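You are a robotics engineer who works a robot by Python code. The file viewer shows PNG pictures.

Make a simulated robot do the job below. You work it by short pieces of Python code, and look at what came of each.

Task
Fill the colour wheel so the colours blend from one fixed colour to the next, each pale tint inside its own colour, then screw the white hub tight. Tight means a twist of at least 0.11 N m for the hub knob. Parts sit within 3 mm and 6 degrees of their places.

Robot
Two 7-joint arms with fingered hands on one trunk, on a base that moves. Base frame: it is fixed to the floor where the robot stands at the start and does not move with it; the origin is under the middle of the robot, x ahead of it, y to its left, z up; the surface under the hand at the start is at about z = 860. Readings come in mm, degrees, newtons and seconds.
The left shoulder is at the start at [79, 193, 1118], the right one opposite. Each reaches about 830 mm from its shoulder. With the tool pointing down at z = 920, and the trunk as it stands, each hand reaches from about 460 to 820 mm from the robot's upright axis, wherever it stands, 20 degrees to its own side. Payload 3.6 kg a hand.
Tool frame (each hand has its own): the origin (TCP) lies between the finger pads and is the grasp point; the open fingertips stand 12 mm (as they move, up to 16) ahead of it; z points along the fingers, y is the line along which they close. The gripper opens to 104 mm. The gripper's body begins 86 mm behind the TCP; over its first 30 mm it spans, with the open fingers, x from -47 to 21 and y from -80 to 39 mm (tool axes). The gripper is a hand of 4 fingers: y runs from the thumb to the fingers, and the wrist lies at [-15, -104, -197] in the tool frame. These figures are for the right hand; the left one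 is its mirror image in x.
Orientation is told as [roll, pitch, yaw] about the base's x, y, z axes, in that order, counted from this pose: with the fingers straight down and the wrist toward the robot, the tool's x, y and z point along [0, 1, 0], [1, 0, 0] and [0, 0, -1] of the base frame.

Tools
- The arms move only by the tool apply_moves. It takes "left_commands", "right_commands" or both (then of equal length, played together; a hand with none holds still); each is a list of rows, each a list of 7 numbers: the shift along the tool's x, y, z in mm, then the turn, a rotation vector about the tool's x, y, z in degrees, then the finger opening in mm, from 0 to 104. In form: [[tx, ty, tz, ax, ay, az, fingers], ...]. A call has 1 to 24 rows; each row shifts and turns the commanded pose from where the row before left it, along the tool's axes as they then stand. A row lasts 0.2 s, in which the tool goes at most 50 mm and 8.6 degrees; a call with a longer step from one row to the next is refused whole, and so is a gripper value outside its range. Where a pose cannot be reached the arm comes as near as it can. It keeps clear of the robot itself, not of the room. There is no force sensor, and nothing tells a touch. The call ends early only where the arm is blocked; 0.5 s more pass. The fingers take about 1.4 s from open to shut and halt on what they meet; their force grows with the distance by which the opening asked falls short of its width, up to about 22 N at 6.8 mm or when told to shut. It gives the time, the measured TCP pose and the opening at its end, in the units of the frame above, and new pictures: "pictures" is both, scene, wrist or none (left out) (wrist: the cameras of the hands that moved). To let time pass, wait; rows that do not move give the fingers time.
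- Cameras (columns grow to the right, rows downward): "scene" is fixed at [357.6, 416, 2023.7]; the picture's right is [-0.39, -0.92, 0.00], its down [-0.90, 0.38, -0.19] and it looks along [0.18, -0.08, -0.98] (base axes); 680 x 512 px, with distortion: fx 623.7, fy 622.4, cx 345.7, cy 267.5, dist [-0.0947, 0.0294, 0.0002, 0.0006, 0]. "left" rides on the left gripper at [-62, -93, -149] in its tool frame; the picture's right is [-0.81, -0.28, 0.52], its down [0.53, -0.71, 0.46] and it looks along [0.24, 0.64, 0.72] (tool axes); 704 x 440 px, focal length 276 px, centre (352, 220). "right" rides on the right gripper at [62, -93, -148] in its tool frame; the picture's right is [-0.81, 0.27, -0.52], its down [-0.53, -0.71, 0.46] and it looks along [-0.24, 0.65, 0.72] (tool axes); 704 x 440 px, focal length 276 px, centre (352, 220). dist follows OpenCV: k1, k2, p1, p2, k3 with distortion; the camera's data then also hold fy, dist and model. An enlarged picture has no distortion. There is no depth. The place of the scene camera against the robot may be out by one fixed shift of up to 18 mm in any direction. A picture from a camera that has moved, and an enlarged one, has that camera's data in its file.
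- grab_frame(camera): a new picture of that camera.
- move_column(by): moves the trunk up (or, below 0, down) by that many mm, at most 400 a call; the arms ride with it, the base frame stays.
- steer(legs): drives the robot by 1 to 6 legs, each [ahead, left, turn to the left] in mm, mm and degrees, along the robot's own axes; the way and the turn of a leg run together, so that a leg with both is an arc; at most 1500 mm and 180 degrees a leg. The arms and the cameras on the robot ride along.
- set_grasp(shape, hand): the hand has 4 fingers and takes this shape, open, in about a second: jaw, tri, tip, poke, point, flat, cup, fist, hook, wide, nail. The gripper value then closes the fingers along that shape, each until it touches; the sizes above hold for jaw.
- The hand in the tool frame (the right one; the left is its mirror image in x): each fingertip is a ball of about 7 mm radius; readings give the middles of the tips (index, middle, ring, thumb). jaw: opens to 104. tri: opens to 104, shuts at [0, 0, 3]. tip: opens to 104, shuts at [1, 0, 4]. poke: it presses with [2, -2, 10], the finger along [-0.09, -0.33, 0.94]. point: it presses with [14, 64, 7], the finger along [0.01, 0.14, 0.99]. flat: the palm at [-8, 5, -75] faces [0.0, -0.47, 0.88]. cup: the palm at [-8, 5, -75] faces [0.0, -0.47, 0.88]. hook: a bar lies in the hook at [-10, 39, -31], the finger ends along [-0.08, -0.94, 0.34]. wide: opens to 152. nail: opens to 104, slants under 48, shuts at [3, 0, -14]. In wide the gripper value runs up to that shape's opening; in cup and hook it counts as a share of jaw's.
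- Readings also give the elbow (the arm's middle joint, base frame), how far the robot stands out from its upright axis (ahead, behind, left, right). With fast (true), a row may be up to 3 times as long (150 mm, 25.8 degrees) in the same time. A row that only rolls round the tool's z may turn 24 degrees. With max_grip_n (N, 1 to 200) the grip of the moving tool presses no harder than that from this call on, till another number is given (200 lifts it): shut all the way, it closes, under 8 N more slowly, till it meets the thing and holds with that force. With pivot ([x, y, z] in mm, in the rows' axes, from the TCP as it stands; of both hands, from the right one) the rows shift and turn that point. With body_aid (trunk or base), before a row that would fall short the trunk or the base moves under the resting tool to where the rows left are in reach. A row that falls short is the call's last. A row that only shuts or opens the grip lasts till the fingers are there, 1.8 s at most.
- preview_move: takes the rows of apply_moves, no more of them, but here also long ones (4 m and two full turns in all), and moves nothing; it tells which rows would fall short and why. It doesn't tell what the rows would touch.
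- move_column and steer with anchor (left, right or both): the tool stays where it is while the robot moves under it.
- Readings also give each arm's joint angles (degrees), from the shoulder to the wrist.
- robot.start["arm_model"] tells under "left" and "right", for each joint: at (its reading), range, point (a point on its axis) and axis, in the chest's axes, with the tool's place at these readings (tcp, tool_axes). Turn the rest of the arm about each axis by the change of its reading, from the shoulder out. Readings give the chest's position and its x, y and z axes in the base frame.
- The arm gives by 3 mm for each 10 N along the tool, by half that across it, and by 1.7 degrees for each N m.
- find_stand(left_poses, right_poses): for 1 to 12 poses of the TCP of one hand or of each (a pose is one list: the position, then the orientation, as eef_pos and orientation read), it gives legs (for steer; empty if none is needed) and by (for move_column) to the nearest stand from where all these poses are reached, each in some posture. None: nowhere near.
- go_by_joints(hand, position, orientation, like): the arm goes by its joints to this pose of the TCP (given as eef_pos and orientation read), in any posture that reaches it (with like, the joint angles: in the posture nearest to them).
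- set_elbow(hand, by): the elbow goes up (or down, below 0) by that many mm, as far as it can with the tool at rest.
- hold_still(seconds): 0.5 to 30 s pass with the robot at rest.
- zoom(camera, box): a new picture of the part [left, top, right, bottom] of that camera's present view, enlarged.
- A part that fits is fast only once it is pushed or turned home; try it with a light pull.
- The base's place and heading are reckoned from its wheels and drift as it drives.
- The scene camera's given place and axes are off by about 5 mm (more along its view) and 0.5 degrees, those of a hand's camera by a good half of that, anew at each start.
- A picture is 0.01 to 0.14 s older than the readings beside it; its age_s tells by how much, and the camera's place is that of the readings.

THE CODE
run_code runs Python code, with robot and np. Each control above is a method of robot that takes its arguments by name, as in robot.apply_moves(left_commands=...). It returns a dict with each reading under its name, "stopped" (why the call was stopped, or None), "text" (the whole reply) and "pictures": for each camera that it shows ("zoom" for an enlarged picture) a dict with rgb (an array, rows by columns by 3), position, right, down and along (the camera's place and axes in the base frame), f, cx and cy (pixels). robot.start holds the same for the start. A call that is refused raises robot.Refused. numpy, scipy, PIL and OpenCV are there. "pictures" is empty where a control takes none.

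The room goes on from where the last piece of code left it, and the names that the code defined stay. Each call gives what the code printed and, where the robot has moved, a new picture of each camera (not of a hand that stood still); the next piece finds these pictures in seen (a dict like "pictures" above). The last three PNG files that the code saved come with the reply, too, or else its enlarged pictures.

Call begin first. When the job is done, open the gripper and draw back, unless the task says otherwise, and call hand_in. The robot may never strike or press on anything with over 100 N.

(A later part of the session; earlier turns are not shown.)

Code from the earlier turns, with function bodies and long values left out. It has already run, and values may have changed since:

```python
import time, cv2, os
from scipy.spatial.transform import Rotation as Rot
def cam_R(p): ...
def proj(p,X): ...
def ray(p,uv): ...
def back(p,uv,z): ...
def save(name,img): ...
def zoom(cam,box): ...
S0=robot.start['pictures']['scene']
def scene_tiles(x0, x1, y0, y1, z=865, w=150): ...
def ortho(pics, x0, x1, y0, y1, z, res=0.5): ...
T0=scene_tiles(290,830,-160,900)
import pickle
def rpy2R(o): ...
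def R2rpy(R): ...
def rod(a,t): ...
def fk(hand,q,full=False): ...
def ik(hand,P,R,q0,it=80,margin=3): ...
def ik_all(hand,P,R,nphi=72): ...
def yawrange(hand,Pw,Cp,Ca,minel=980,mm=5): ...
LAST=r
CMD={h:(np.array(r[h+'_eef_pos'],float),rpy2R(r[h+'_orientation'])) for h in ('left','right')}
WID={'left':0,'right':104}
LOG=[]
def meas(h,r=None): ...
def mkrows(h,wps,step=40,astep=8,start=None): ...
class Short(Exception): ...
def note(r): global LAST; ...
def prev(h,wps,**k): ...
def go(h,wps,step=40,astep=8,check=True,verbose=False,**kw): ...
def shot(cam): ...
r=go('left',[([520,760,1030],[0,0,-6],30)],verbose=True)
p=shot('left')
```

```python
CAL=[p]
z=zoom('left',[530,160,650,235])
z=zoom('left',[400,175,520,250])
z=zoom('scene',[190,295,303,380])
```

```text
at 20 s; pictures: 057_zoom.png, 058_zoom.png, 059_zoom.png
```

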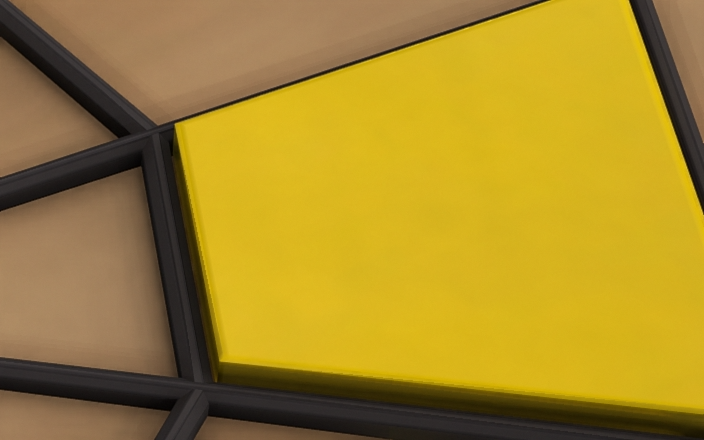

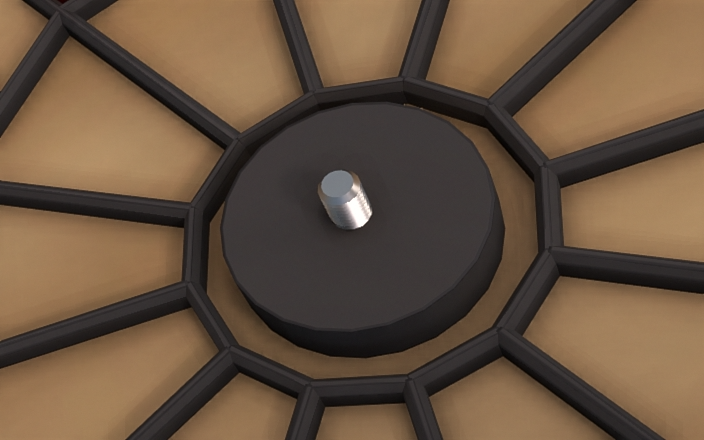

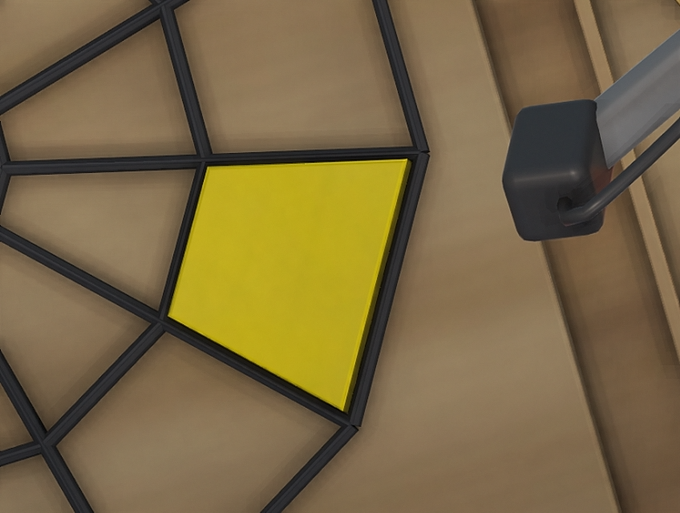

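```python
r=robot.set_grasp(shape='tri',hand='right'); note(r)
r=go('right',[([440,150,1120],[0,0,-6],30)],verbose=True)
def chest(): 
    c=np.array(LAST['chest position']); A=np.array(LAST['chest axes']).T
    u,_,vt=np.linalg.svd(A); return c,u@vt
def sols(h,P,o,n=72):
    c,A=chest(); Q,E,m=ik_all(h,A.T@(np.array(P,float)-c),A.T@rpy2R(o),n); return Q,E@A.T+c,m
Q,E,m=sols('right',[440,120,1100],[0,0,-6])
for q,e,mm in zip(Q,E,m):
    if q[5]<0: print(q.round(0),e.round(0),mm.round(0))
```

```text
right at [ 440.  150. 1120.] [ 0.  0. -6.] err [ 0.4 -4.3  1. ] [ 0.1 -0.1  0.2] w 28.4 q [134.5, 70.9, -59.8, 127.4, -91.6, 100.3, -125.7]
[162.  79. -95. 128.  90. -89.  50.] [ 143.  -65. 1177.] 8.0
[141.  78. -71. 128.  88. -93.  50.] [ 157.  -66. 1159.] 16.0
[124.  76. -52. 128.  86. -98.  49.] [ 171.  -65. 1142.] 16.0
[ 112.   73.  -39.  128.   84. -102.   49.] [ 185.  -62. 1125.] 13.0
[ 105.   69.  -29.  128.   82. -107.   48.] [ 200.  -58. 1109.] 8.0
[ 100.   65.  -22.  128.   80. -112.   47.] [ 215.  -52. 1094.] 3.0
[ 43. 146.  -3. 128. 123. -35.  33.] [  61.   69. 1379.] 1.0
[ 44. 142.  -1. 128. 118. -39.  36.] [  61.   51. 1366.] 5.0
[ 44. 137.   2. 128. 114. -43.  40.] [  63.   33. 1352.] 10.0
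[ 43. 133.   4. 128. 110. -48.  42.] [  65.   17. 1337.] 14.0
[ 43. 129.   8. 128. 107. -52.  44.] [  69.    2. 1321.] 16.0
[ 41. 125.  11. 128. 104. -56.  46.] [  75.  -12. 1304.] 16.0
[ 40. 120.  15. 128. 102. -61.  47.] [  81.  -24. 1287.] 16.0
[ 37. 116.  20. 128. 100. -65.  48.] [  89.  -35. 1269.] 16.0
[ 33. 112.  26. 128.  97. -70.  48.] [  98.  -45. 1251.] 16.0
[ 26. 108.  35. 128.  95. -75.  49.] [ 108.  -52. 1233.] 16.0
[ 17. 105.  46. 128.  93. -79.  49.] [ 119.  -58. 1214.] 16.0
[  2. 103.  63. 128.  92. -84.  50.] [ 131.  -63. 1196.] 16.0
[-18. 101.  85. 128.  90. -89.  50.] [ 143.  -65. 1177.] 16.0
[-39. 102. 109. 128.  88. -93.  50.] [ 157.  -66. 1159.] 16.0
[-56. 104. 128. 128.  86. -98.  49.] [ 171.  -65. 1142.] 10.0
at 23 s; pictures: scene, right
```

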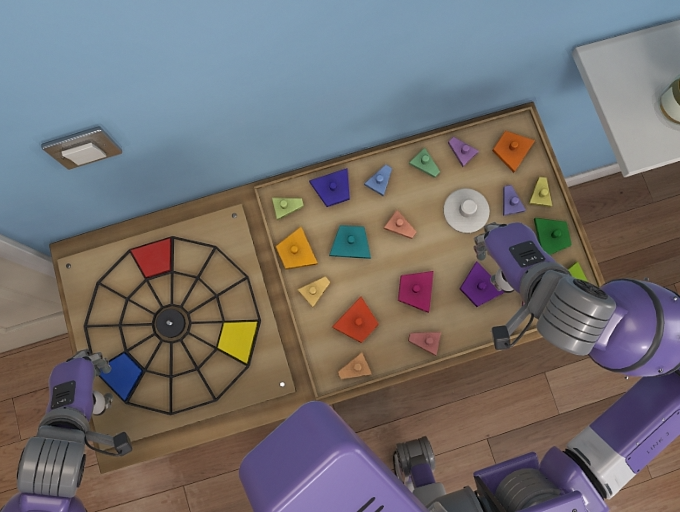

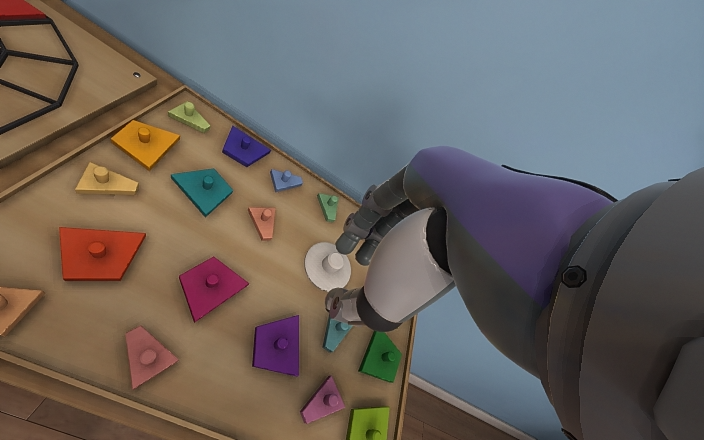

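```python
r=robot.hold_still(seconds=1); note(r); print(r['right_eef_pos'],r['right_joint angles'])
try:
    r=robot.go_by_joints(hand='right',position=[440,120,1100],orientation=[0,0,-6],like=[2,103,63,128,92,-84,50]); note(r); print(r['text'])
    CMD['right']=(np.array([440,120,1100.]),rpy2R([0,0,-6]))
except robot.Refused as e: print('refused',e)
```

```text
[440.8, 145.9, 1121.1] [134.6, 70.7, -59.9, 127.3, -91.7, 100.5, -125.6]
clock: 29.0
left_eef_pos: [520.3, 760.9, 1031.1]
left_orientation: [0.1, 0.0, -6.0]
left_width: 29.4
left_shape: tri
left_fingertips: [[-7.4, 21.8, 4.1], [8.6, 22.8, 3.0], [25.5, -6.8, -55.2], [-0.2, -22.3, 2.6]]
left_joint angles: [-17.3, 87.6, 73.0, 123.2, 82.6, -79.3, 31.5]
left_elbow: [194.9, 931.1, 1118.5]
right_eef_pos: [440.1, 120.7, 1100.3]
right_orientation: [0.1, 0.2, -6.0]
right_width: 30.1
right_shape: tri
right_fingertips: [[9.8, 22.2, 4.1], [-9.1, 21.8, 3.7], [-25.5, -7.0, -54.6], [-0.2, -23.5, 3.0]]
right_joint angles: [4.7, 103.4, 61.1, 127.5, 92.6, -83.8, 49.4]
right_elbow: [128.1, -61.9, 1198.1]
trunk travel left (down, up): [-350.0, 186.0]
robot x, y, heading: [44.9, 437.5, -6.1]
stands out: [499.0, 274.0, 570.0, 560.0]
chest position: [107.3, 434.0, 1128.1]
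chest axes: [[0.8462, -0.0874, -0.5257], [0.1027, 0.9947, 0.0], [0.5229, -0.054, 0.8507]]
at 29 s; pictures: scene, right
```

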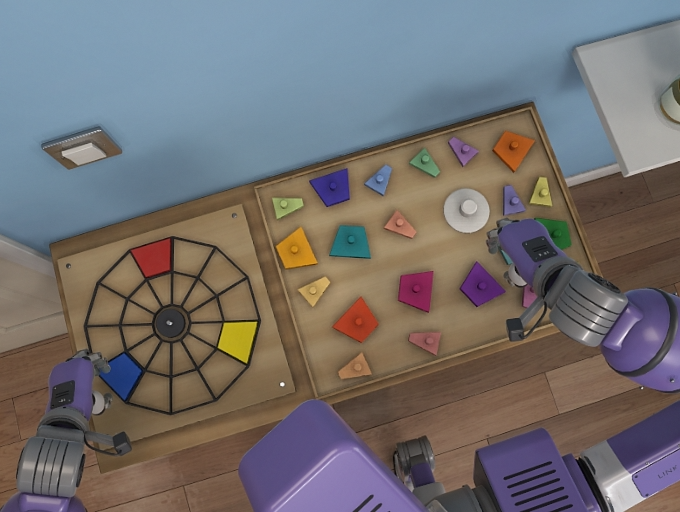

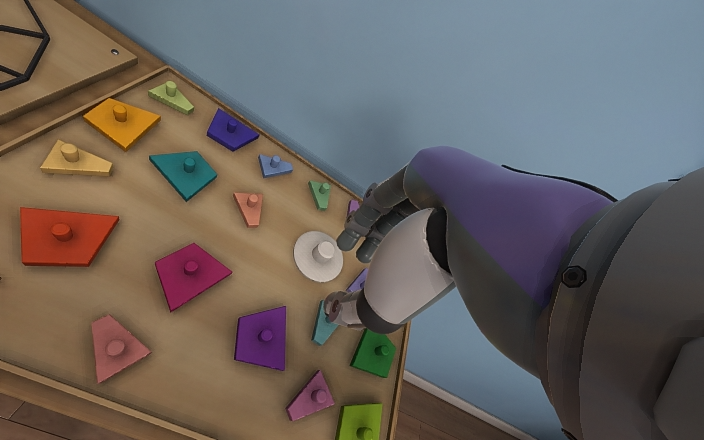

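```python
CALR=[shot('right')]
WC=np.array([600,673.])
def viewpose(h,c,yaw,z,off=(60,30)):
    R=rpy2R([0,0,yaw]); sx=1 if h=='left' else -1
    P=np.r_[c,z]+R@np.array([sx*off[0],-off[1],0]); return P
for yaw,z,off in [(-6,975,(50,10)),(-45,1000,(60,40)),(-85,980,(60,50)),(-45,1080,(60,0)),(30,1000,(60,50)),(70,980,(20,60))]:
    P=viewpose('left',WC,yaw,z,off)
    try:
        go('left',[(P,[0,0,yaw],30)],verbose=True); CAL.append(shot('left'))
    except Short as e: print(yaw,e)
def sheet(ps,cols=2,name='s.png'):
    ims=[p['rgb'] if isinstance(p,dict) else p for p in ps]
    while len(ims)%cols: ims.append(np.zeros_like(ims[0]))
    save(name,np.vstack([np.hstack(ims[i:i+cols]) for i in range(0,len(ims),cols)]))
sheet(CAL[1:])
```

```text
left at [595.3 723.8 975. ] [ 0.  0. -6.] err [0.2 1.2 0.8] [0.  0.1 0.1] w 29.4 q [-25.2, 101.7, 63.6, 113.9, 76.1, -63.2, 39.0]
left at [ 614.1  743.7 1000. ] [  0.   0. -45.] err [-0.3  0.4  0.6] [-0.1  0.6  0. ] w 29.4 q [-31.4, 105.5, 71.6, 90.3, 113.2, -64.0, -26.6]
left at [655.4 728.  980. ] [  0.   0. -85.] err [ 1.6 -0.   0.5] [-0.5 -0.  -0.2] w 29.4 q [-44.1, 127.2, 75.5, 53.0, 135.5, -86.1, -80.4]
left at [ 642.4  715.4 1080. ] [  0.   0. -45.] err [ 1.4 -0.   1.7] [-0.1  0.2  0.3] w 29.4 q [-25.4, 116.4, 72.6, 79.7, 116.7, -70.7, -24.0]
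left at [ 526.7  700.  1000. ] [ 0.  0. 30.] err [ 0.3 -0.5  0.3] [-0.1 -0.1  0.3] w 29.4 q [-14.8, 107.4, 59.7, 131.9, 69.8, -91.8, 91.4]
left at [560.7 623.5 980. ] [ 0.  0. 70.] err [-1.5  0.1  1.5] [-0.1  0.1  0.1] w 29.4 q [-27.8, 138.5, 63.5, 112.4, 85.3, -105.5, 138.8]
at 38 s; pictures: scene, left, s.png
```

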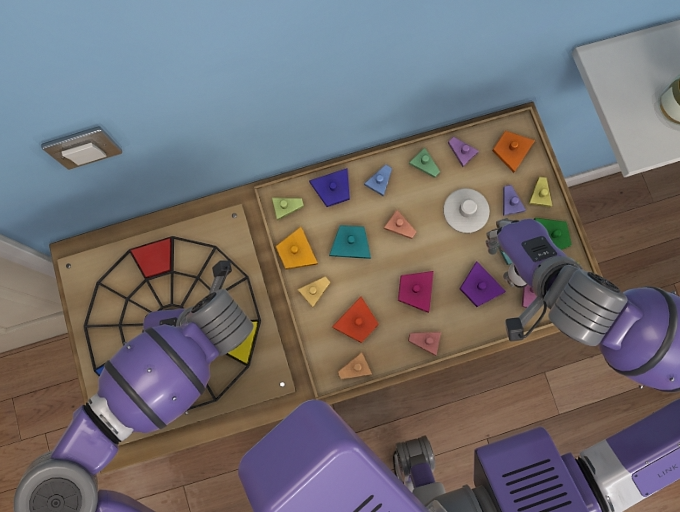

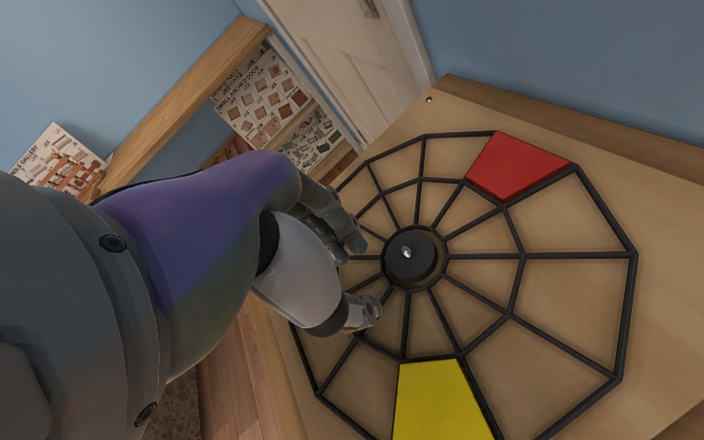

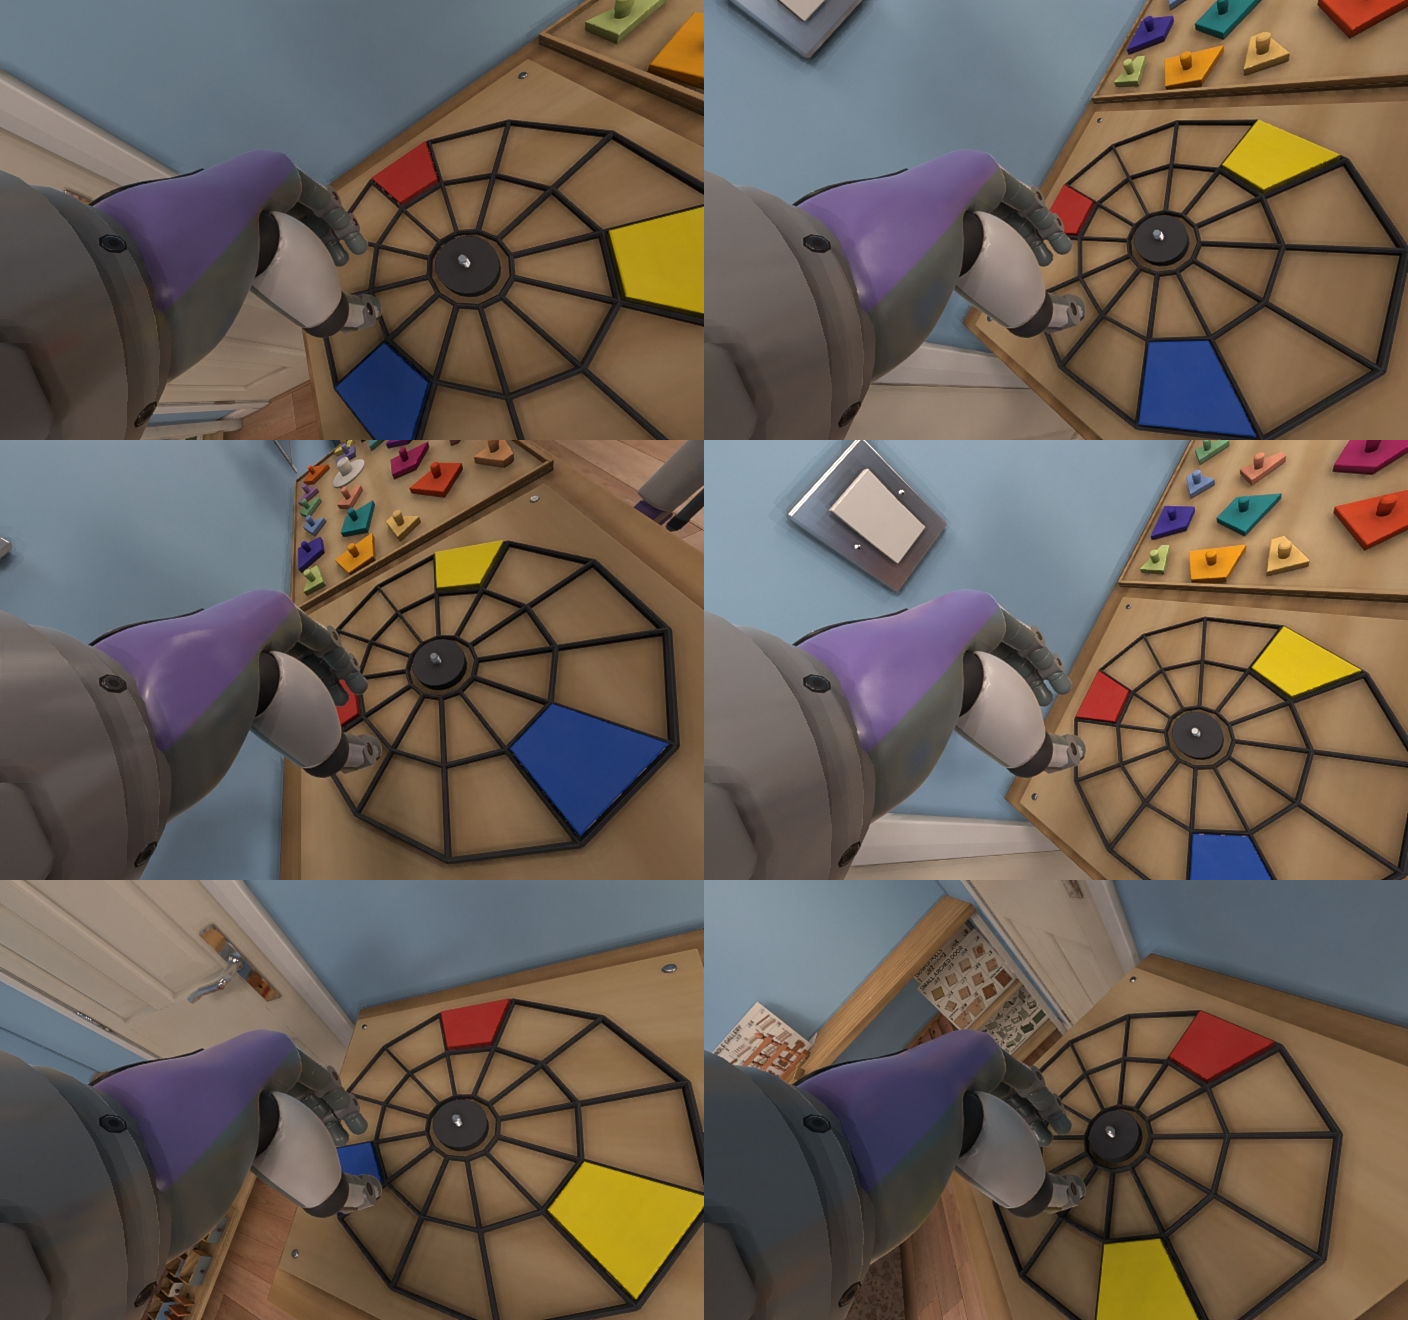

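```python
PARK={'left':([400,860,1080],[0,0,-6]),'right':([340,10,1100],[0,0,-6])}
def park(h,w=None):
    P,R=CMD[h]; w=WID[h] if w is None else w
    wps=[]
    if P[2]<960: wps.append(([P[0],P[1],965],R2rpy(R),WID[h]))
    wps.append((PARK[h][0],PARK[h][1],w)); return go(h,wps)
park('right')
n0=len(CAL)
for c,yaw,z,off in [((560,400),10,1000,(60,40)),((620,350),-40,985,(60,40)),((560,330),-90,1010,(70,40)),((520,330),-30,1050,(60,40))]:
    P=viewpose('left',np.array(c),yaw,z,off)
    try:
        go('left',[(P,[0,0,yaw],30)],verbose=True); CAL.append(shot('left'))
    except Short as e: print(yaw,e)
park('left')
for c,yaw,z,off in [((560,100),-6,1000,(60,40)),((600,200),40,985,(60,40)),((540,330),75,1010,(70,40)),((560,380),20,1050,(60,40)),((560,200),-45,1000,(50,50)),((500,0),-6,1030,(50,30))]:
    P=viewpose('right',np.array(c),yaw,z,off)
    try:
        go('right',[(P,[0,0,yaw],30)],verbose=True); CALR.append(shot('right'))
    except Short as e: print(yaw,e)
park('right')
sheet(CAL[n0:]); sheet(CALR[1:],name='s2.png')
pickle.dump((CAL,CALR),open('cal.pkl','wb'))
```

```text
10 preview: left hand would fall short: row 8 (row 8: joint 2 at its end (1 is at the shoulder); short by 10.0 mm and 3.0 degrees; another posture of the arm reaches the last pose; with body_aid the robot looks for a place from which the rows are in reach)
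left fingertips at the last pose, as now bent (base frame): [[533.0, 448.0, 997.0], [530.0, 465.0, 997.0], [499.0, 476.0, 1056.0], [487.0, 448.0, 998.0]]
left at [627.9 421.7 985. ] [  0.   0. -40.] err [ 1.4 -2.6  1.9] [-0.2  0.1 -0.2] w 29.4 q [-37.6, 145.4, 73.5, 97.8, 86.9, -50.9, 33.5]
-90 preview: left hand would fall short: row 3, 4, 5, 6, 7 (row 3: joint 2 at its end (1 is at the shoulder); short by 4.0 mm and 3.0 degrees; another posture of the arm reaches the last pose; with body_aid the robot looks for a place from which the rows are in reach)
left fingertips at the last pose, as now bent (base frame): [[622.0, 348.0, 1007.0], [639.0, 348.0, 1007.0], [655.0, 377.0, 1066.0], [630.0, 393.0, 1008.0]]
left at [ 515.4  402.  1050. ] [  0.   0. -30.] err [ 0.1 -0.3  1.3] [-0.3 -0.1 -0.1] w 29.4 q [-24.0, 145.3, 77.4, 119.6, 84.7, -64.5, 65.5]
right at [ 513.9   44.5 1000. ] [ 0.  0. -6.] err [ 0.8  1.9 -1.1] [-0.1  0.4  0. ] w 30.1 q [-7.3, 102.2, 47.8, 114.9, 80.3, -63.5, 38.3]
right at [607.9 128.3 985. ] [ 0.  0. 40.] err [0.7 0.5 0. ] [-0.2  0.1  0.2] w 30.1 q [-30.3, 124.3, 60.5, 86.2, 121.2, -51.4, -26.3]
right at [ 597.3  273.2 1010. ] [ 0.  0. 75.] err [-0.3  0.1  0.2] [-0.1  0.   0. ] w 30.1 q [-36.3, 140.1, 71.5, 81.2, 134.3, -62.6, -49.6]
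right at [ 542.9  309.9 1050. ] [ 0.  0. 20.] err [ 0.1 -0.5  1.7] [ 0.1 -0.4 -0.2] w 30.1 q [-9.1, 140.7, 54.8, 115.7, 95.6, -47.5, 48.6]
right at [ 489.3  200.  1000. ] [  0.   0. -45.] err [-0.2 -1.6  0.2] [ 0.2 -0.2 -0.2] w 30.1 q [-9.8, 137.6, 51.5, 129.3, 81.5, -83.7, 117.9]
right at [ 464.9  -46.6 1030. ] [ 0.  0. -6.] err [-0.3 -0.7 -1.2] [ 0.3 -0.3  0. ] w 30.1 q [9.6, 87.0, 44.8, 107.6, 84.1, -76.6, 16.2]
at 59 s; pictures: scene, right, left, s.png, s2.png
```

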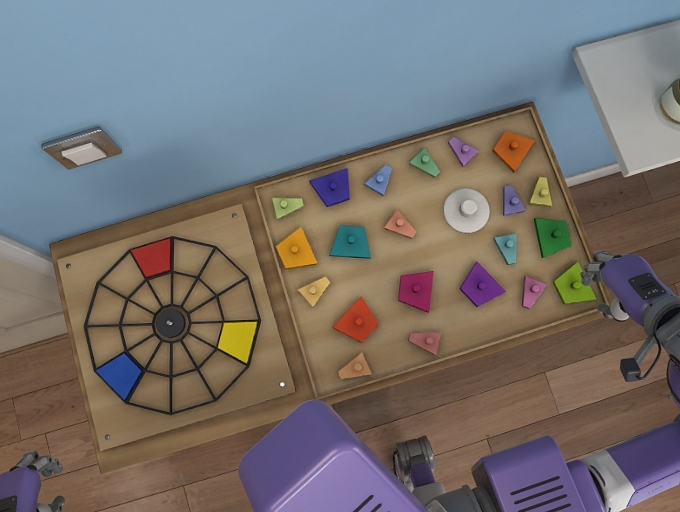

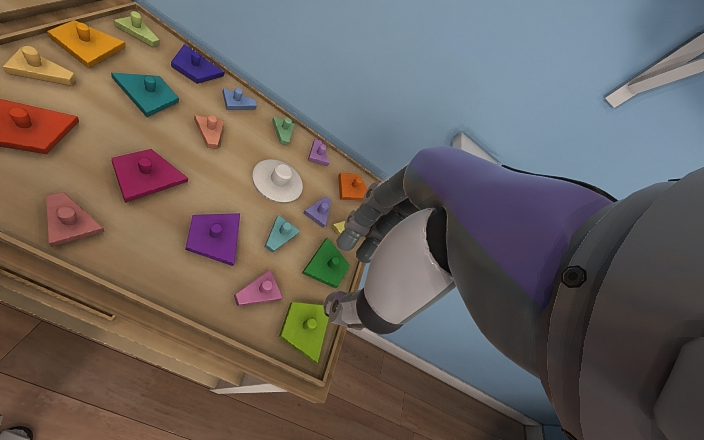

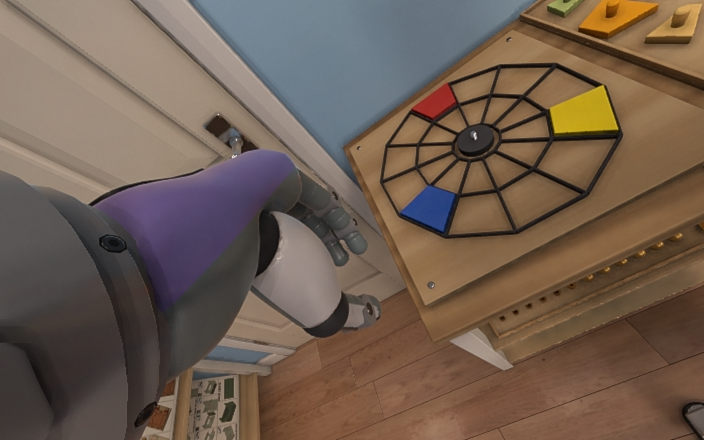

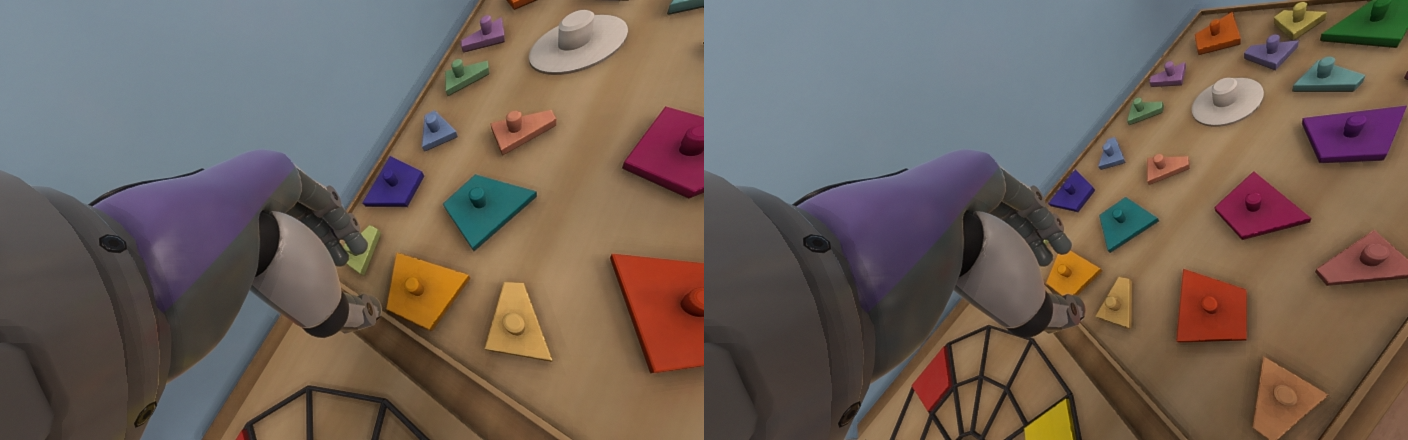

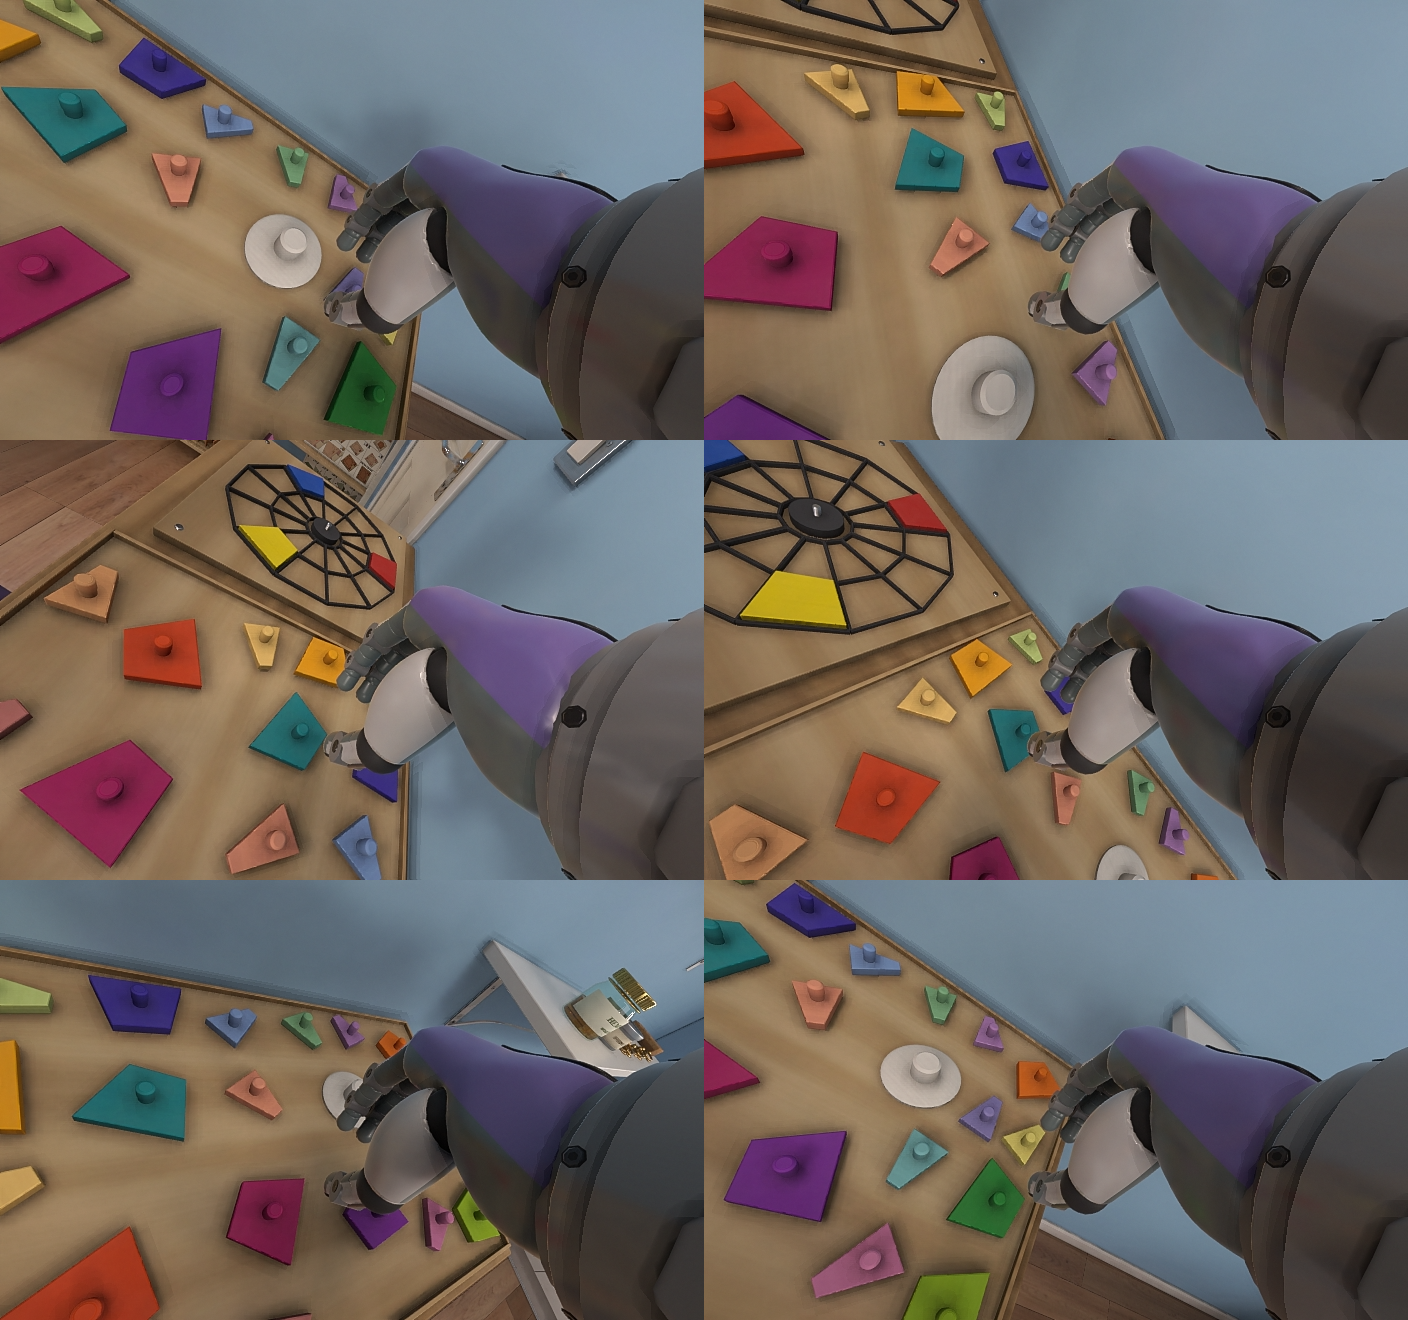

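```python
def tri(obs):
    A=np.zeros((3,3)); b=np.zeros(3); ds=[]
    for p,uv in obs:
        d=ray(p,np.array(uv,float)); d/=np.linalg.norm(d); M=np.eye(3)-np.outer(d,d); A+=M; b+=M@p['position']; ds.append((M,p['position']))
    X=np.linalg.solve(A,b); return X.round(1),np.round([np.linalg.norm(M@(X-c)) for M,c in ds],1)
print('stud top',tri([(CAL[0],(458,208)),(CAL[1],(462,259)),(CAL[2],(453,233)),(CAL[3],(433,218)),(CAL[4],(490,292)),(CAL[5],(456,239)),(CAL[6],(405,251))]))
print('screw far right',tri([(CAL[0],(506,73)),(CAL[1],(523,75)),(CAL[2],(396,120)),(CAL[4],(424,167)),(CAL[5],(669,88))]))
print('scene screw',back(S0,np.array([234.5,215.5]),872), 'stud',back(S0,np.array([169.3,322.8]),895))
print('teal knob top',tri([(CALR[1],(71,103)),(CALR[2],(232,154)),(CALR[3],(297,292)),(CALR[5],(146,211))]), back(S0,np.array([351.5,240]),888))
print('hub top',tri([(CALR[1],(293,239)),(CALR[2],(293,394)),(CALR[6],(223,185))]), back(S0,np.array([469,207.5]),890))
print('shelf back-left',tri([(S0,(573,47)),(CALR[5],(487,62)),(CALR[6],(469,127))]))
zs=tri([(S0,(573,47)),(CALR[5],(487,62))])[0][2]
print('shelf front-left',back(S0,np.array([622,175.]),zs),back(S0,np.array([680,160.]),zs))
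```

```text
stud top (array([598.5, 660.4, 891.6]), array([0.4, 0.9, 0.5, 2.3, 2.2, 2.1, 2.5]))
screw far right (array([745.1, 478.1, 870.8]), array([1.2, 1. , 2.1, 2.8, 1.7]))
scene screw [744.841 485.038 872.   ] stud [593.532 666.738 895.   ]
teal knob top (array([605. , 292.5, 894. ]), array([2.6, 1.4, 2.6, 1.7])) [609.259 298.408 888.   ]
hub top (array([577.5,  67.4, 894. ]), array([2.9, 1.8, 1.5])) [581.146  68.241 890.   ]
shelf back-left (array([ 741.1, -176. , 1050.3]), array([4.5, 5.2, 6.6]))
shelf front-left [ 501.702 -144.879 1052.2  ] [ 487.136 -252.213 1052.2  ]
at 59 s; pictures: none, as the robot has not moved
```

```python
from scipy.ndimage import map_coordinates, gaussian_filter1d
from scipy.optimize import least_squares
HM=np.array([(0,160),(90,192),(200,158),(270,140),(330,172),(375,243),(368,275),(390,308),(368,340),(300,347),(258,312),(238,345),(178,405),(168,440),(0,440)])
def handmask(h):
    m=np.zeros((440,704),np.uint8); pts=HM.copy()
    if h=='right': pts[:,0]=704-pts[:,0]
    cv2.fillPoly(m,[pts.astype(np.int32)],1); return m.astype(bool)
HMASK={h:handmask(h) for h in ('left','right')}
def corr(p,d):
    """apply correction d=(t in cam axes mm, rot in cam axes deg)"""
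    q=dict(p); R=cam_R(p); u,_,vt=np.linalg.svd(R); R=u@vt
    q['position']=np.array(p['position'],float)+R.T@d[:3]
    R2=Rot.from_rotvec(np.radians(d[3:])).as_matrix().T@R
    q['right'],q['down'],q['along']=R2; return q
def samp(p,uv):
    im=p['rgb'].astype(np.float32); sh=uv.shape[:-1]
    u=uv[...,0].reshape(-1,sh[-1]).astype(np.float32)-PIX; v=uv[...,1].reshape(-1,sh[-1]).astype(np.float32)-PIX
    return cv2.remap(im,u,v,cv2.INTER_CUBIC,borderMode=cv2.BORDER_REPLICATE).reshape(sh+(3,))
PIX=0.0
def valid(p,uv,mask=True):
    H,W=p['rgb'].shape[:2]
    ok=(uv[...,0]>2)&(uv[...,0]<W-3)&(uv[...,1]>2)&(uv[...,1]<H-3)
    if mask and 'hand' in p:
        f0=275.7; u=(uv[...,0]-p['cx'])/p['f']*f0+352; v=(uv[...,1]-p['cy'])/p['f']*f0+220
        ok&=~HMASK[p['hand']][np.clip(v,0,439).astype(int),np.clip(u,0,703).astype(int)]
    return ok
def wheel_pts(W,skip=(0,4,8),ts=(0.25,0.5,0.75)):
    cx,cy,z,th,R1,R2,R3=W; X=[];N=[]
    # slot k centred at angle th-30k
    V=lambda R,a: np.array([cx+R*np.cos(np.radians(a)),cy+R*np.sin(np.radians(a)),z])
    for k in range(12):
        a0=th-30*k+15; a1=a0-30; segs=[(V(R1,a0),V(R2,a0))]
        if k not in skip and (k-1)%12 not in skip: segs.append((V(R2,a0),V(R3,a0)))
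        if k not in skip: segs+= [(V(R2,a0),V(R2,a1)),(V(R3,a0),V(R3,a1))]
        for A,B in segs:
            d=(B-A)/np.linalg.norm(B-A)
            for t in ts: X.append(A+(B-A)*t); N.append([-d[1],d[0],0])
    return np.array(X),np.array(N)
def find_lines(p,X,N,win):
    s=np.arange(-win-5,win+5.01,0.2); uv=proj(p,X[:,None]+N[:,None]*s[None,:,None])
    ok=valid(p,uv).all(1)&((X-p['position'])@p['along']>50); I=samp(p,uv)[...,0]
    off=np.full(len(X),np.nan)
    for i in np.where(ok)[0]:
        g=gaussian_filter1d(I[i],6); c=25+g[25:-25].argmin(); lo=I[i,max(0,c-6):c+7].mean()
        hl,hr=I[i,:c].max(),I[i,c:].max()
        if min(hl,hr)<1.7*lo: continue
        tl=lo+0.4*(hl-lo); tr=lo+0.4*(hr-lo); a=c; b=c
        while a>0 and I[i,a]<tl: a-=1
        while b<len(s)-1 and I[i,b]<tr: b+=1
        if a==c or b==c: continue
        sa=np.interp(tl,[I[i,a+1],I[i,a]],[s[a+1],s[a]]); sb=np.interp(tr,[I[i,b-1],I[i,b]],[s[b-1],s[b]])
        if 2.5<sb-sa<11: off[i]=(sa+sb)/2
    ok=~np.isnan(off); return np.where(ok)[0],proj(p,X[ok]+N[ok]*off[ok,None])
def resid(p,X,N,uv):
    """signed distance (mm, in the plane of X) of the seen point from the model line"""
    d=ray(p,uv); t=(X[:,2]-p['position'][2])/d[:,2]; Y=p['position']+d*t[:,None]
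    return ((Y-X)*N).sum(1)
# scene-only wheel fit
W=np.array([595,671,872,-5.5,36,95,168.])
for win in (5,3,2):
    X,N=wheel_pts(W); ob=[(p,)+find_lines(p,X,N,win) for p in T0]
    def f(v):
        w=W.copy(); w[[0,1,3,5,6]]=v; X,N=wheel_pts(w)
        return np.concatenate([resid(p,X[i],N[i],uv) for p,i,uv in ob if len(i)])
    s=least_squares(f,W[[0,1,3,5,6]],loss='soft_l1',f_scale=0.3); W[[0,1,3,5,6]]=s.x; print(W,len(s.fun),s.fun.std(),np.median(abs(s.fun)))
Ws=W.copy()
```

```text
[595.719 668.581 872.     -5.654  36.     98.608 165.796] 149 0.08825655760277792 0.055323703891262066
[595.724 668.567 872.     -5.655  36.     98.625 165.774] 150 0.09046130213442354 0.06049831260473923
[595.716 668.568 872.     -5.655  36.     98.628 165.774] 152 0.09130312358213229 0.06250177481285157
at 59 s; pictures: none, as the robot has not moved
```

```python
init={
'indigo':[(837,197),(903,200),(821,107),(932,114)],'yorange':[(666,244),(667,313),(750,221),(753,334)],'teal':[(849,259),(909,289),(790,327),(891,376)],
'rorange':[(779,576),(839,548),(724,508),(826,463)],'magenta':[(947,452),(913,510),(1032,474),(975,572)],'violet':[(1078,546),(1099,608),(1153,495),(1190,601)],
'orange':[(1332,222),(1393,183),(1360,305),(1457,242)],'green':[(1432,490),(1416,556),(1354,447),(1324,556)],'ygreen':[(1322,627),(1322,693),(1411,603),(1411,717)],
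't_ygreen':[(781,145),(780,170),(707,112),(697,176)],'t_blue':[(1038,146),(1047,164),(958,176),(993,226)],'t_green':[(1150,233),(1168,222),(1098,166),(1157,142)],
't_violet':[(1227,150),(1248,144),(1236,233),(1294,210)],'t_rorange':[(1018,367),(1035,356),(958,312),(1011,279)],'t_yorange':[(759,374),(765,394),(677,379),(696,438)],
't_indigo':[(1316,332),(1337,333),(1278,406),(1341,418)],'t_yellow':[(1420,344),(1439,353),(1361,401),(1414,434)],'t_teal':[(1229,538),(1250,540),(1224,453),(1287,466)],
't_orange':[(691,622),(691,643),(770,600),(771,663)],'t_red':[(906,603),(895,620),(983,632),(947,683)],'t_magenta':[(1216,653),(1231,668),(1259,583),(1302,628)]}
PC={}
for n,c in init.items():
    c=np.array(c,float); P=np.c_[830-c[:,1]*0.7,900-c[:,0]*0.7]; a=P[:2].mean(0); b=P[2:].mean(0)
    PC[n]=np.r_[(a+b)/2,np.degrees(np.arctan2(*(b-a)[::-1]))]
SH={'o':np.array([29.5,23.2,39.2]),'t':np.array([27,7.5,22.])}  # half length, half short, half long
kind=lambda n:'t' if n.startswith('t_') else 'o'
TH=8.0
def outline(sh):
    L,a,b=sh; return np.array([[-L,-a],[L,-b],[L,b],[-L,a]])
def local_pts(sh,k=1):
    V=outline(sh); X=[];N=[]
    for i in range(4):
        A,B=V[i],V[(i+1)%4]; d=(B-A)/np.linalg.norm(B-A); n=[6,6,6,3][i]*k
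        for t in np.linspace(0.12,0.88,n) if i<3 else np.linspace(0.25,0.75,n): X.append(np.r_[A+(B-A)*t,0]); N.append([d[1],-d[0],0])
    return np.array(X),np.array(N)
Rz=lambda a: Rot.from_euler('z',a,degrees=True).as_matrix()
def piece_pts(pose,z,sh,k=1):
    X,N=local_pts(sh,k); R=Rz(pose[2]); return X@R.T+[pose[0],pose[1],z],N@R.T
def side_visible(p,X,N): return ((p['position']-X)*N).sum(1)>0
def sil(p,X,N,th=None):
    """silhouette points: bottom edge where the side is seen, else top edge"""
    th=TH if th is None else th
    X=X.copy(); X[side_visible(p,X,N),2]-=th; return X
def find_edges(p,X,N,win,mode='chroma',mask=True,minc=0.0):
    s=np.arange(-win-1,win+1.01,0.15); uv=proj(p,X[:,None]+N[:,None]*s[None,:,None])
    ok=valid(p,uv,mask).all(1)&((X-p['position'])@p['along']>50)
    if not ok.any(): return np.zeros(0,int),np.zeros((0,2))
    I=np.maximum(samp(p,uv),0)
    pxmm=np.linalg.norm(uv[:,-1]-uv[:,0],axis=1)/(s[-1]-s[0])
    off=np.full(len(X),np.nan)
    for i in np.where(ok)[0]:
        if pxmm[i]<0.45: continue
        J=gaussian_filter1d(I[i],0.6/pxmm[i]/0.15,axis=0,mode='nearest')
        G=np.gradient(J,axis=0)/0.15/pxmm[i]; g=np.linalg.norm(G,axis=1)
        k=np.where((g[1:-1]>=g[:-2])&(g[1:-1]>g[2:]))[0]+1; k=k[abs(s[k])<=win]
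        if not len(k): continue
        j=k[(g[k]*np.exp(-0.5*(s[k]/win)**2)).argmax()]
        if g[j]<6: continue
        off[i]=s[j]+0.15*0.5*(g[j-1]-g[j+1])/(g[j-1]-2*g[j]+g[j+1])
    ok=~np.isnan(off); return np.where(ok)[0],proj(p,X[ok]+N[ok]*off[ok,None])
T1=scene_tiles(330,790,-130,470,w=170)
ZT=872
for win in (2.5,1.5,1.0):
    out=[]
    for n in PC:
        X,N=piece_pts(PC[n],ZT,SH[kind(n)]); ob=[(p,)+find_edges(p,X,N,win) for p in T1]
        def f(v):
            X,N=piece_pts(v[:3],ZT,v[3:]); return np.concatenate([resid(p,X[i],N[i],uv) for p,i,uv in ob if len(i)]+[0.1*(v[3:]-SH[kind(n)])])
        s=least_squares(f,np.r_[PC[n],SH[kind(n)]],loss='soft_l1',f_scale=0.2); PC[n]=s.x[:3]; out.append((n,s.x,len(s.fun),s.fun.std()))
    for k in 'ot': SH[k]=np.median([o[1][3:] for o in out if kind(o[0])==k],0)
for o in out: print(o[0].ljust(10),o[1].round(2),o[2],round(o[3],2))
print(SH)
def draw_poly(img,p,X,col=(255,255,255),sc=1,closed=True):
    uv=(proj(p,X)+0.5)*sc-0.5
    if np.all(np.abs(uv)<20000): cv2.polylines(img,[np.round(uv*16).astype(np.int32)],closed,col,1,cv2.LINE_AA,4)
def poly(pose,z,sh): return np.c_[outline(sh),np.zeros(4)]@Rz(pose[2]).T+[pose[0],pose[1],z]
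ims=[]
for p in T1[3:7]:
    im=p['rgb'].copy()
    for n in PC: draw_poly(im,p,poly(PC[n],ZT,SH[kind(n)]))
    ims.append(im)
sheet(ims)
```

```text
indigo     [722.46 289.75  -3.71  29.89  24.27  40.32] 49 0.04
yorange    [635.03 404.06 -88.52  29.73  23.43  39.47] 44 0.06
teal       [611.65 298.43 153.64  29.94  23.51  39.51] 67 0.12
rorange    [463.79 346.42  24.01  29.82  23.5   39.59] 67 0.08
magenta    [ 479.01  223.78 -119.95   30.2    23.48   39.57] 25 0.16
violet     [436.17 108.96 -70.56  29.94  23.66  39.61] 50 0.11
orange     [ 663.72  -69.28 -146.79   29.84   23.47   39.65] 50 0.07
green      [470.92 -66.03  75.49  29.98  24.04  39.77] 38 0.18
ygreen     [367.84 -55.63 -89.79  29.91  23.5   39.65] 28 0.09
t_ygreen   [723.95 381.71  80.72  27.7    7.21  22.02] 24 0.04
t_blue     [705.56 194.65 125.1   27.72   7.29  21.96] 60 0.08
t_green    [696.45 100.89  22.62  27.74   7.25  21.95] 45 0.1
t_violet   [ 700.79   25.43 -159.19   27.67    7.12   22.12] 53 0.07
t_rorange  [599.81 196.96  31.67  27.79   7.13  22.11] 33 0.07
t_yorange  [552.17 393.75 107.98  27.7    7.2   21.99] 24 0.03
t_indigo   [568.93 -21.29 168.85  27.72   7.29  22.06] 42 0.08
t_yellow   [561.17 -84.24 149.28  27.88   7.3   22.1 ] 33 0.04
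t_teal     [480.5   27.84 -12.02  27.79   7.12  22.13] 65 0.09
t_orange   [387.9  388.86 -89.07  27.73   7.15  22.04] 46 0.05
t_red      [ 385.94  247.83 -125.95   27.76    7.05   22.1 ] 45 0.06
t_magenta  [386.7   24.74 -45.35  27.76   7.09  22.13] 24 0.06
{'o': array([29.913, 23.504, 39.611]), 't': array([27.737,  7.174, 22.079])}
at 59 s; pictures: s.png
```

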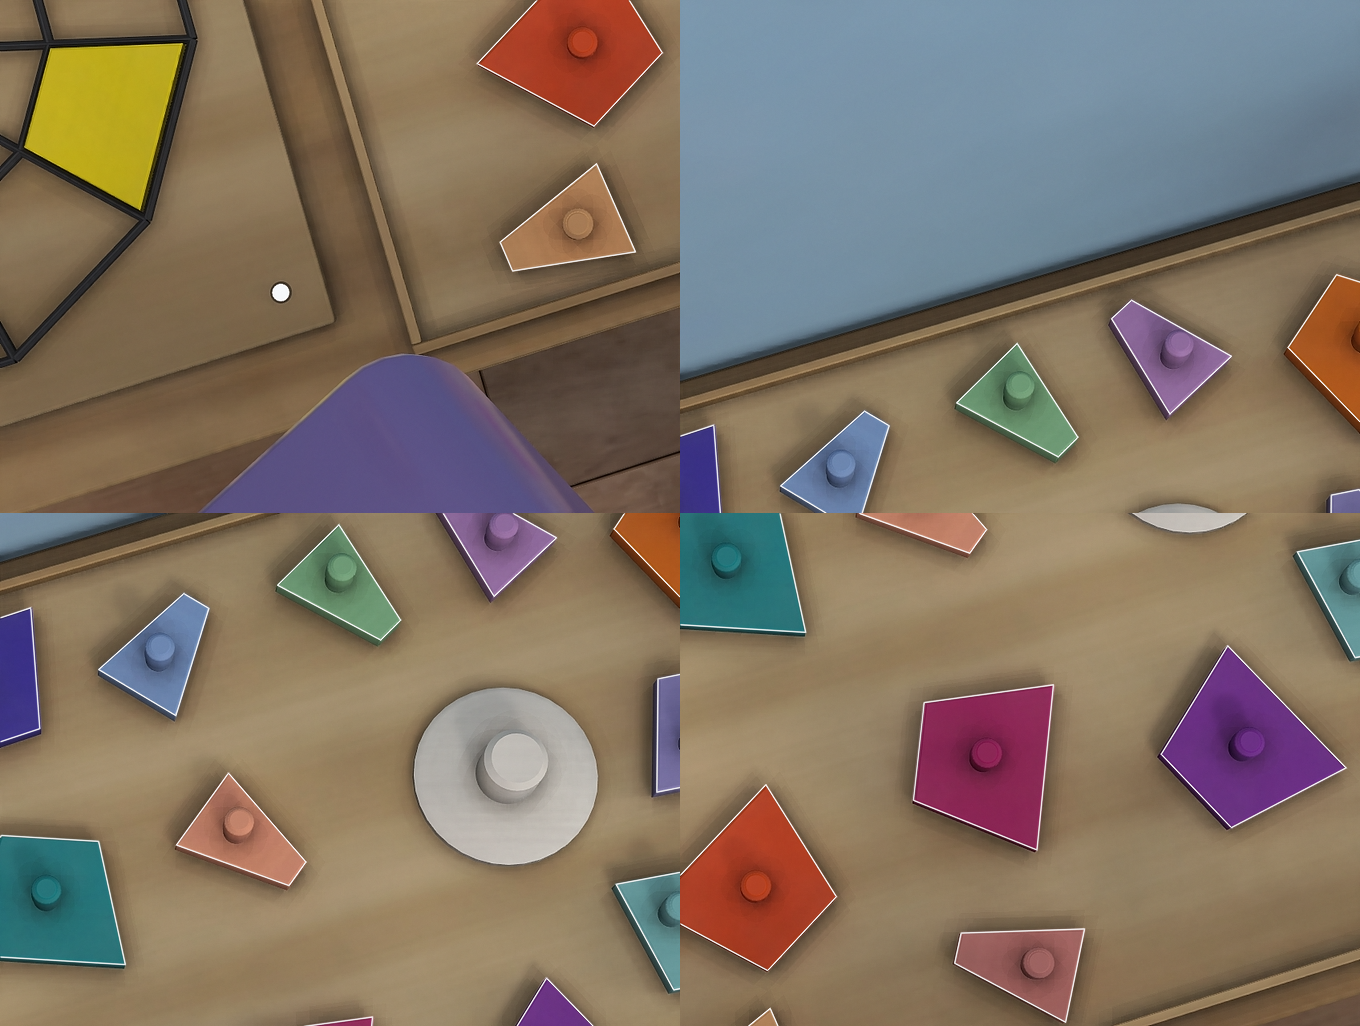

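```python
from scipy.sparse import lil_matrix
names=list(PC); PCs={n:PC[n].copy() for n in names}
HP=CAL+CALR
dS=np.zeros(6); dS[:3]=cam_R(S0)@np.array([-1,-5.5,1])
HE={'left':np.zeros(6),'right':np.zeros(6)}; DP=np.zeros((len(HP),6))
W=Ws.copy(); W[:3]+=[-1,-5.5,1]; ZT=873.
for n in names: PC[n]=PCs[n]+[-1,-5.5,0]
def hcam(i,HE,DP): return corr(corr(HP[i],HE[HP[i]['hand']]),DP[i])
def pack(): return np.r_[dS,HE['left'],HE['right'],W[[0,1,2,3,5,6]],ZT,SH['o'],SH['t'],np.concatenate([PC[n] for n in names]),DP.ravel()]
def unpack(v):
    w=W.copy(); w[[0,1,2,3,5,6]]=v[18:24]
    return v[:6],{'left':v[6:12],'right':v[12:18]},w,v[24],{'o':v[25:28],'t':v[28:31]},dict(zip(names,v[31:94].reshape(-1,3))),v[94:].reshape(-1,6)
def allpts(w,zt,sh,pc):
    a=[wheel_pts(w)]+[piece_pts(pc[n],zt,sh[kind(n)]) for n in names]
    return np.concatenate([x[0] for x in a]),np.concatenate([x[1] for x in a]),len(a[0][0])
def observe(win,winp,usepieces=True):
    X,N,nw=allpts(W,ZT,SH,PC); obs=[]
    for tag,p in [(-1,p) for p in T0[:]]+[(-2,p) for p in T1]+list(enumerate(HP)):
        q=corr(p,dS) if tag<0 else hcam(tag,HE,DP); I=[];U=[]
        if tag!=-2:
            i,uv=find_lines(q,X[:nw],N[:nw],win if tag>=0 else 2); I.append(i);U.append(uv)
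        if tag!=-1 and (usepieces or tag<0):
            k=np.arange(nw,len(X))
            if tag>=0:
                k=k[(np.linalg.norm(X[k]-q['position'],axis=1)<450)]
                if winp>1.6: k=k[~side_visible(q,X[k],N[k])]
            i,uv=find_edges(q,X[k],N[k],winp if tag>=0 else 1.0); I.append(k[i]);U.append(uv)
        I=np.concatenate(I);U=np.concatenate(U)
        if len(I): obs.append((tag,p,I,U))
    return obs
def bafun(v,obs):
    ds,he,w,zt,sh,pc,dp=unpack(v); X,N,nw=allpts(w,zt,sh,pc); r=[]
    for tag,p,I,U in obs:
        q=corr(p,ds) if tag<0 else hcam(tag,he,dp)
        r.append(resid(q,X[I],N[I],U)/(0.15 if tag<0 else 0.4))
    return r,np.r_[ds/[15,15,15,.7,.7,.7],he['left']/[2,2,2,.3,.3,.3],he['right']/[2,2,2,.3,.3,.3],(dp/[.5,.5,.5,.1,.1,.1]).ravel()]
def ba(obs,it=2):
    global dS,HE,W,ZT,SH,PC,DP
    v=pack()
    F=lambda v:(lambda a:np.concatenate(a[0]+[a[1]]))(bafun(v,obs))
    f0=F(v); J=np.zeros((len(f0),len(v))); nd=sum(len(o[2]) for o in obs)
    for j in range(len(v)):
        u=v.copy(); u[j]+=1e-3; J[:,j]=(F(u)-f0)/1e-3
    for _ in range(12):
        f0=F(v); wt=np.ones(len(f0)); wt[:nd]=1/(1+(f0[:nd]/2)**2)
        H=J.T@(J*wt[:,None])+1e-6*np.eye(len(v)); v=v-np.linalg.solve(H,J.T@(wt*f0))
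    dS,HE,W,ZT,SH,PC,DP=unpack(v); r,_=bafun(v,obs)
    print('n',nd,'med',[round(np.median(abs(x))*0.4,2) for x,o in zip(r,obs) if o[0]>=0]); print('dS',dS,'HE',HE,'W',W,'ZT',ZT)
    return np.sqrt(np.diag(np.linalg.inv(H)))
t=time.time()
sd=ba(observe(6,6)); sd=ba(observe(3,3)); print(time.time()-t)
def overlay(q):
    im=q['rgb'].copy()
    for n in names: 
        X=poly(PC[n],ZT,SH[kind(n)])
        if np.all((X-q['position'])@q['along']>50): draw_poly(im,q,X)
    for R in W[4:]:
        a=np.radians(W[3]+15+30*np.arange(12)); X=np.c_[W[0]+R*np.cos(a),W[1]+R*np.sin(a),np.full(12,W[2])]
        if np.all((X-q['position'])@q['along']>50): draw_poly(im,q,X)
    return im
sheet([overlay(hcam(i,HE,DP)) for i in (2,6,7,10,12,13)])
```

```text
n 2568 med [np.float64(0.06), np.float64(0.07), np.float64(0.06), np.float64(0.08), np.float64(0.07), np.float64(0.06), np.float64(0.06), np.float64(0.15), np.float64(0.14), np.float64(0.24), np.float64(0.22), np.float64(0.21), np.float64(0.15), np.float64(0.12), np.float64(0.21), np.float64(0.48)]
dS [ 7.849 -4.579 12.568 -0.207 -0.143  0.783] HE {'left': array([-0.895, -0.622,  0.702,  0.171,  0.317,  0.049]), 'right': array([ 0.67 ,  0.477,  0.328, -0.329, -0.083,  0.215])} W [598.103 659.706 874.869  -6.428  36.     97.553 163.975] ZT 875.5113073684164
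n 2620 med [np.float64(0.07), np.float64(0.04), np.float64(0.04), np.float64(0.06), np.float64(0.07), np.float64(0.07), np.float64(0.05), np.float64(0.12), np.float64(0.18), np.float64(0.15), np.float64(0.18), np.float64(0.17), np.float64(0.14), np.float64(0.13), np.float64(0.18), np.float64(0.21)]
dS [ 8.013 -4.811 12.464 -0.216 -0.149  0.773] HE {'left': array([-0.805, -0.469,  0.794,  0.171,  0.313,  0.029]), 'right': array([ 0.839,  0.267,  0.359, -0.363, -0.081,  0.168])} W [598.118 659.753 874.611  -6.425  36.     97.584 164.037] ZT 875.3705609222183
7.900680780410767
at 59 s; pictures: s.png
```

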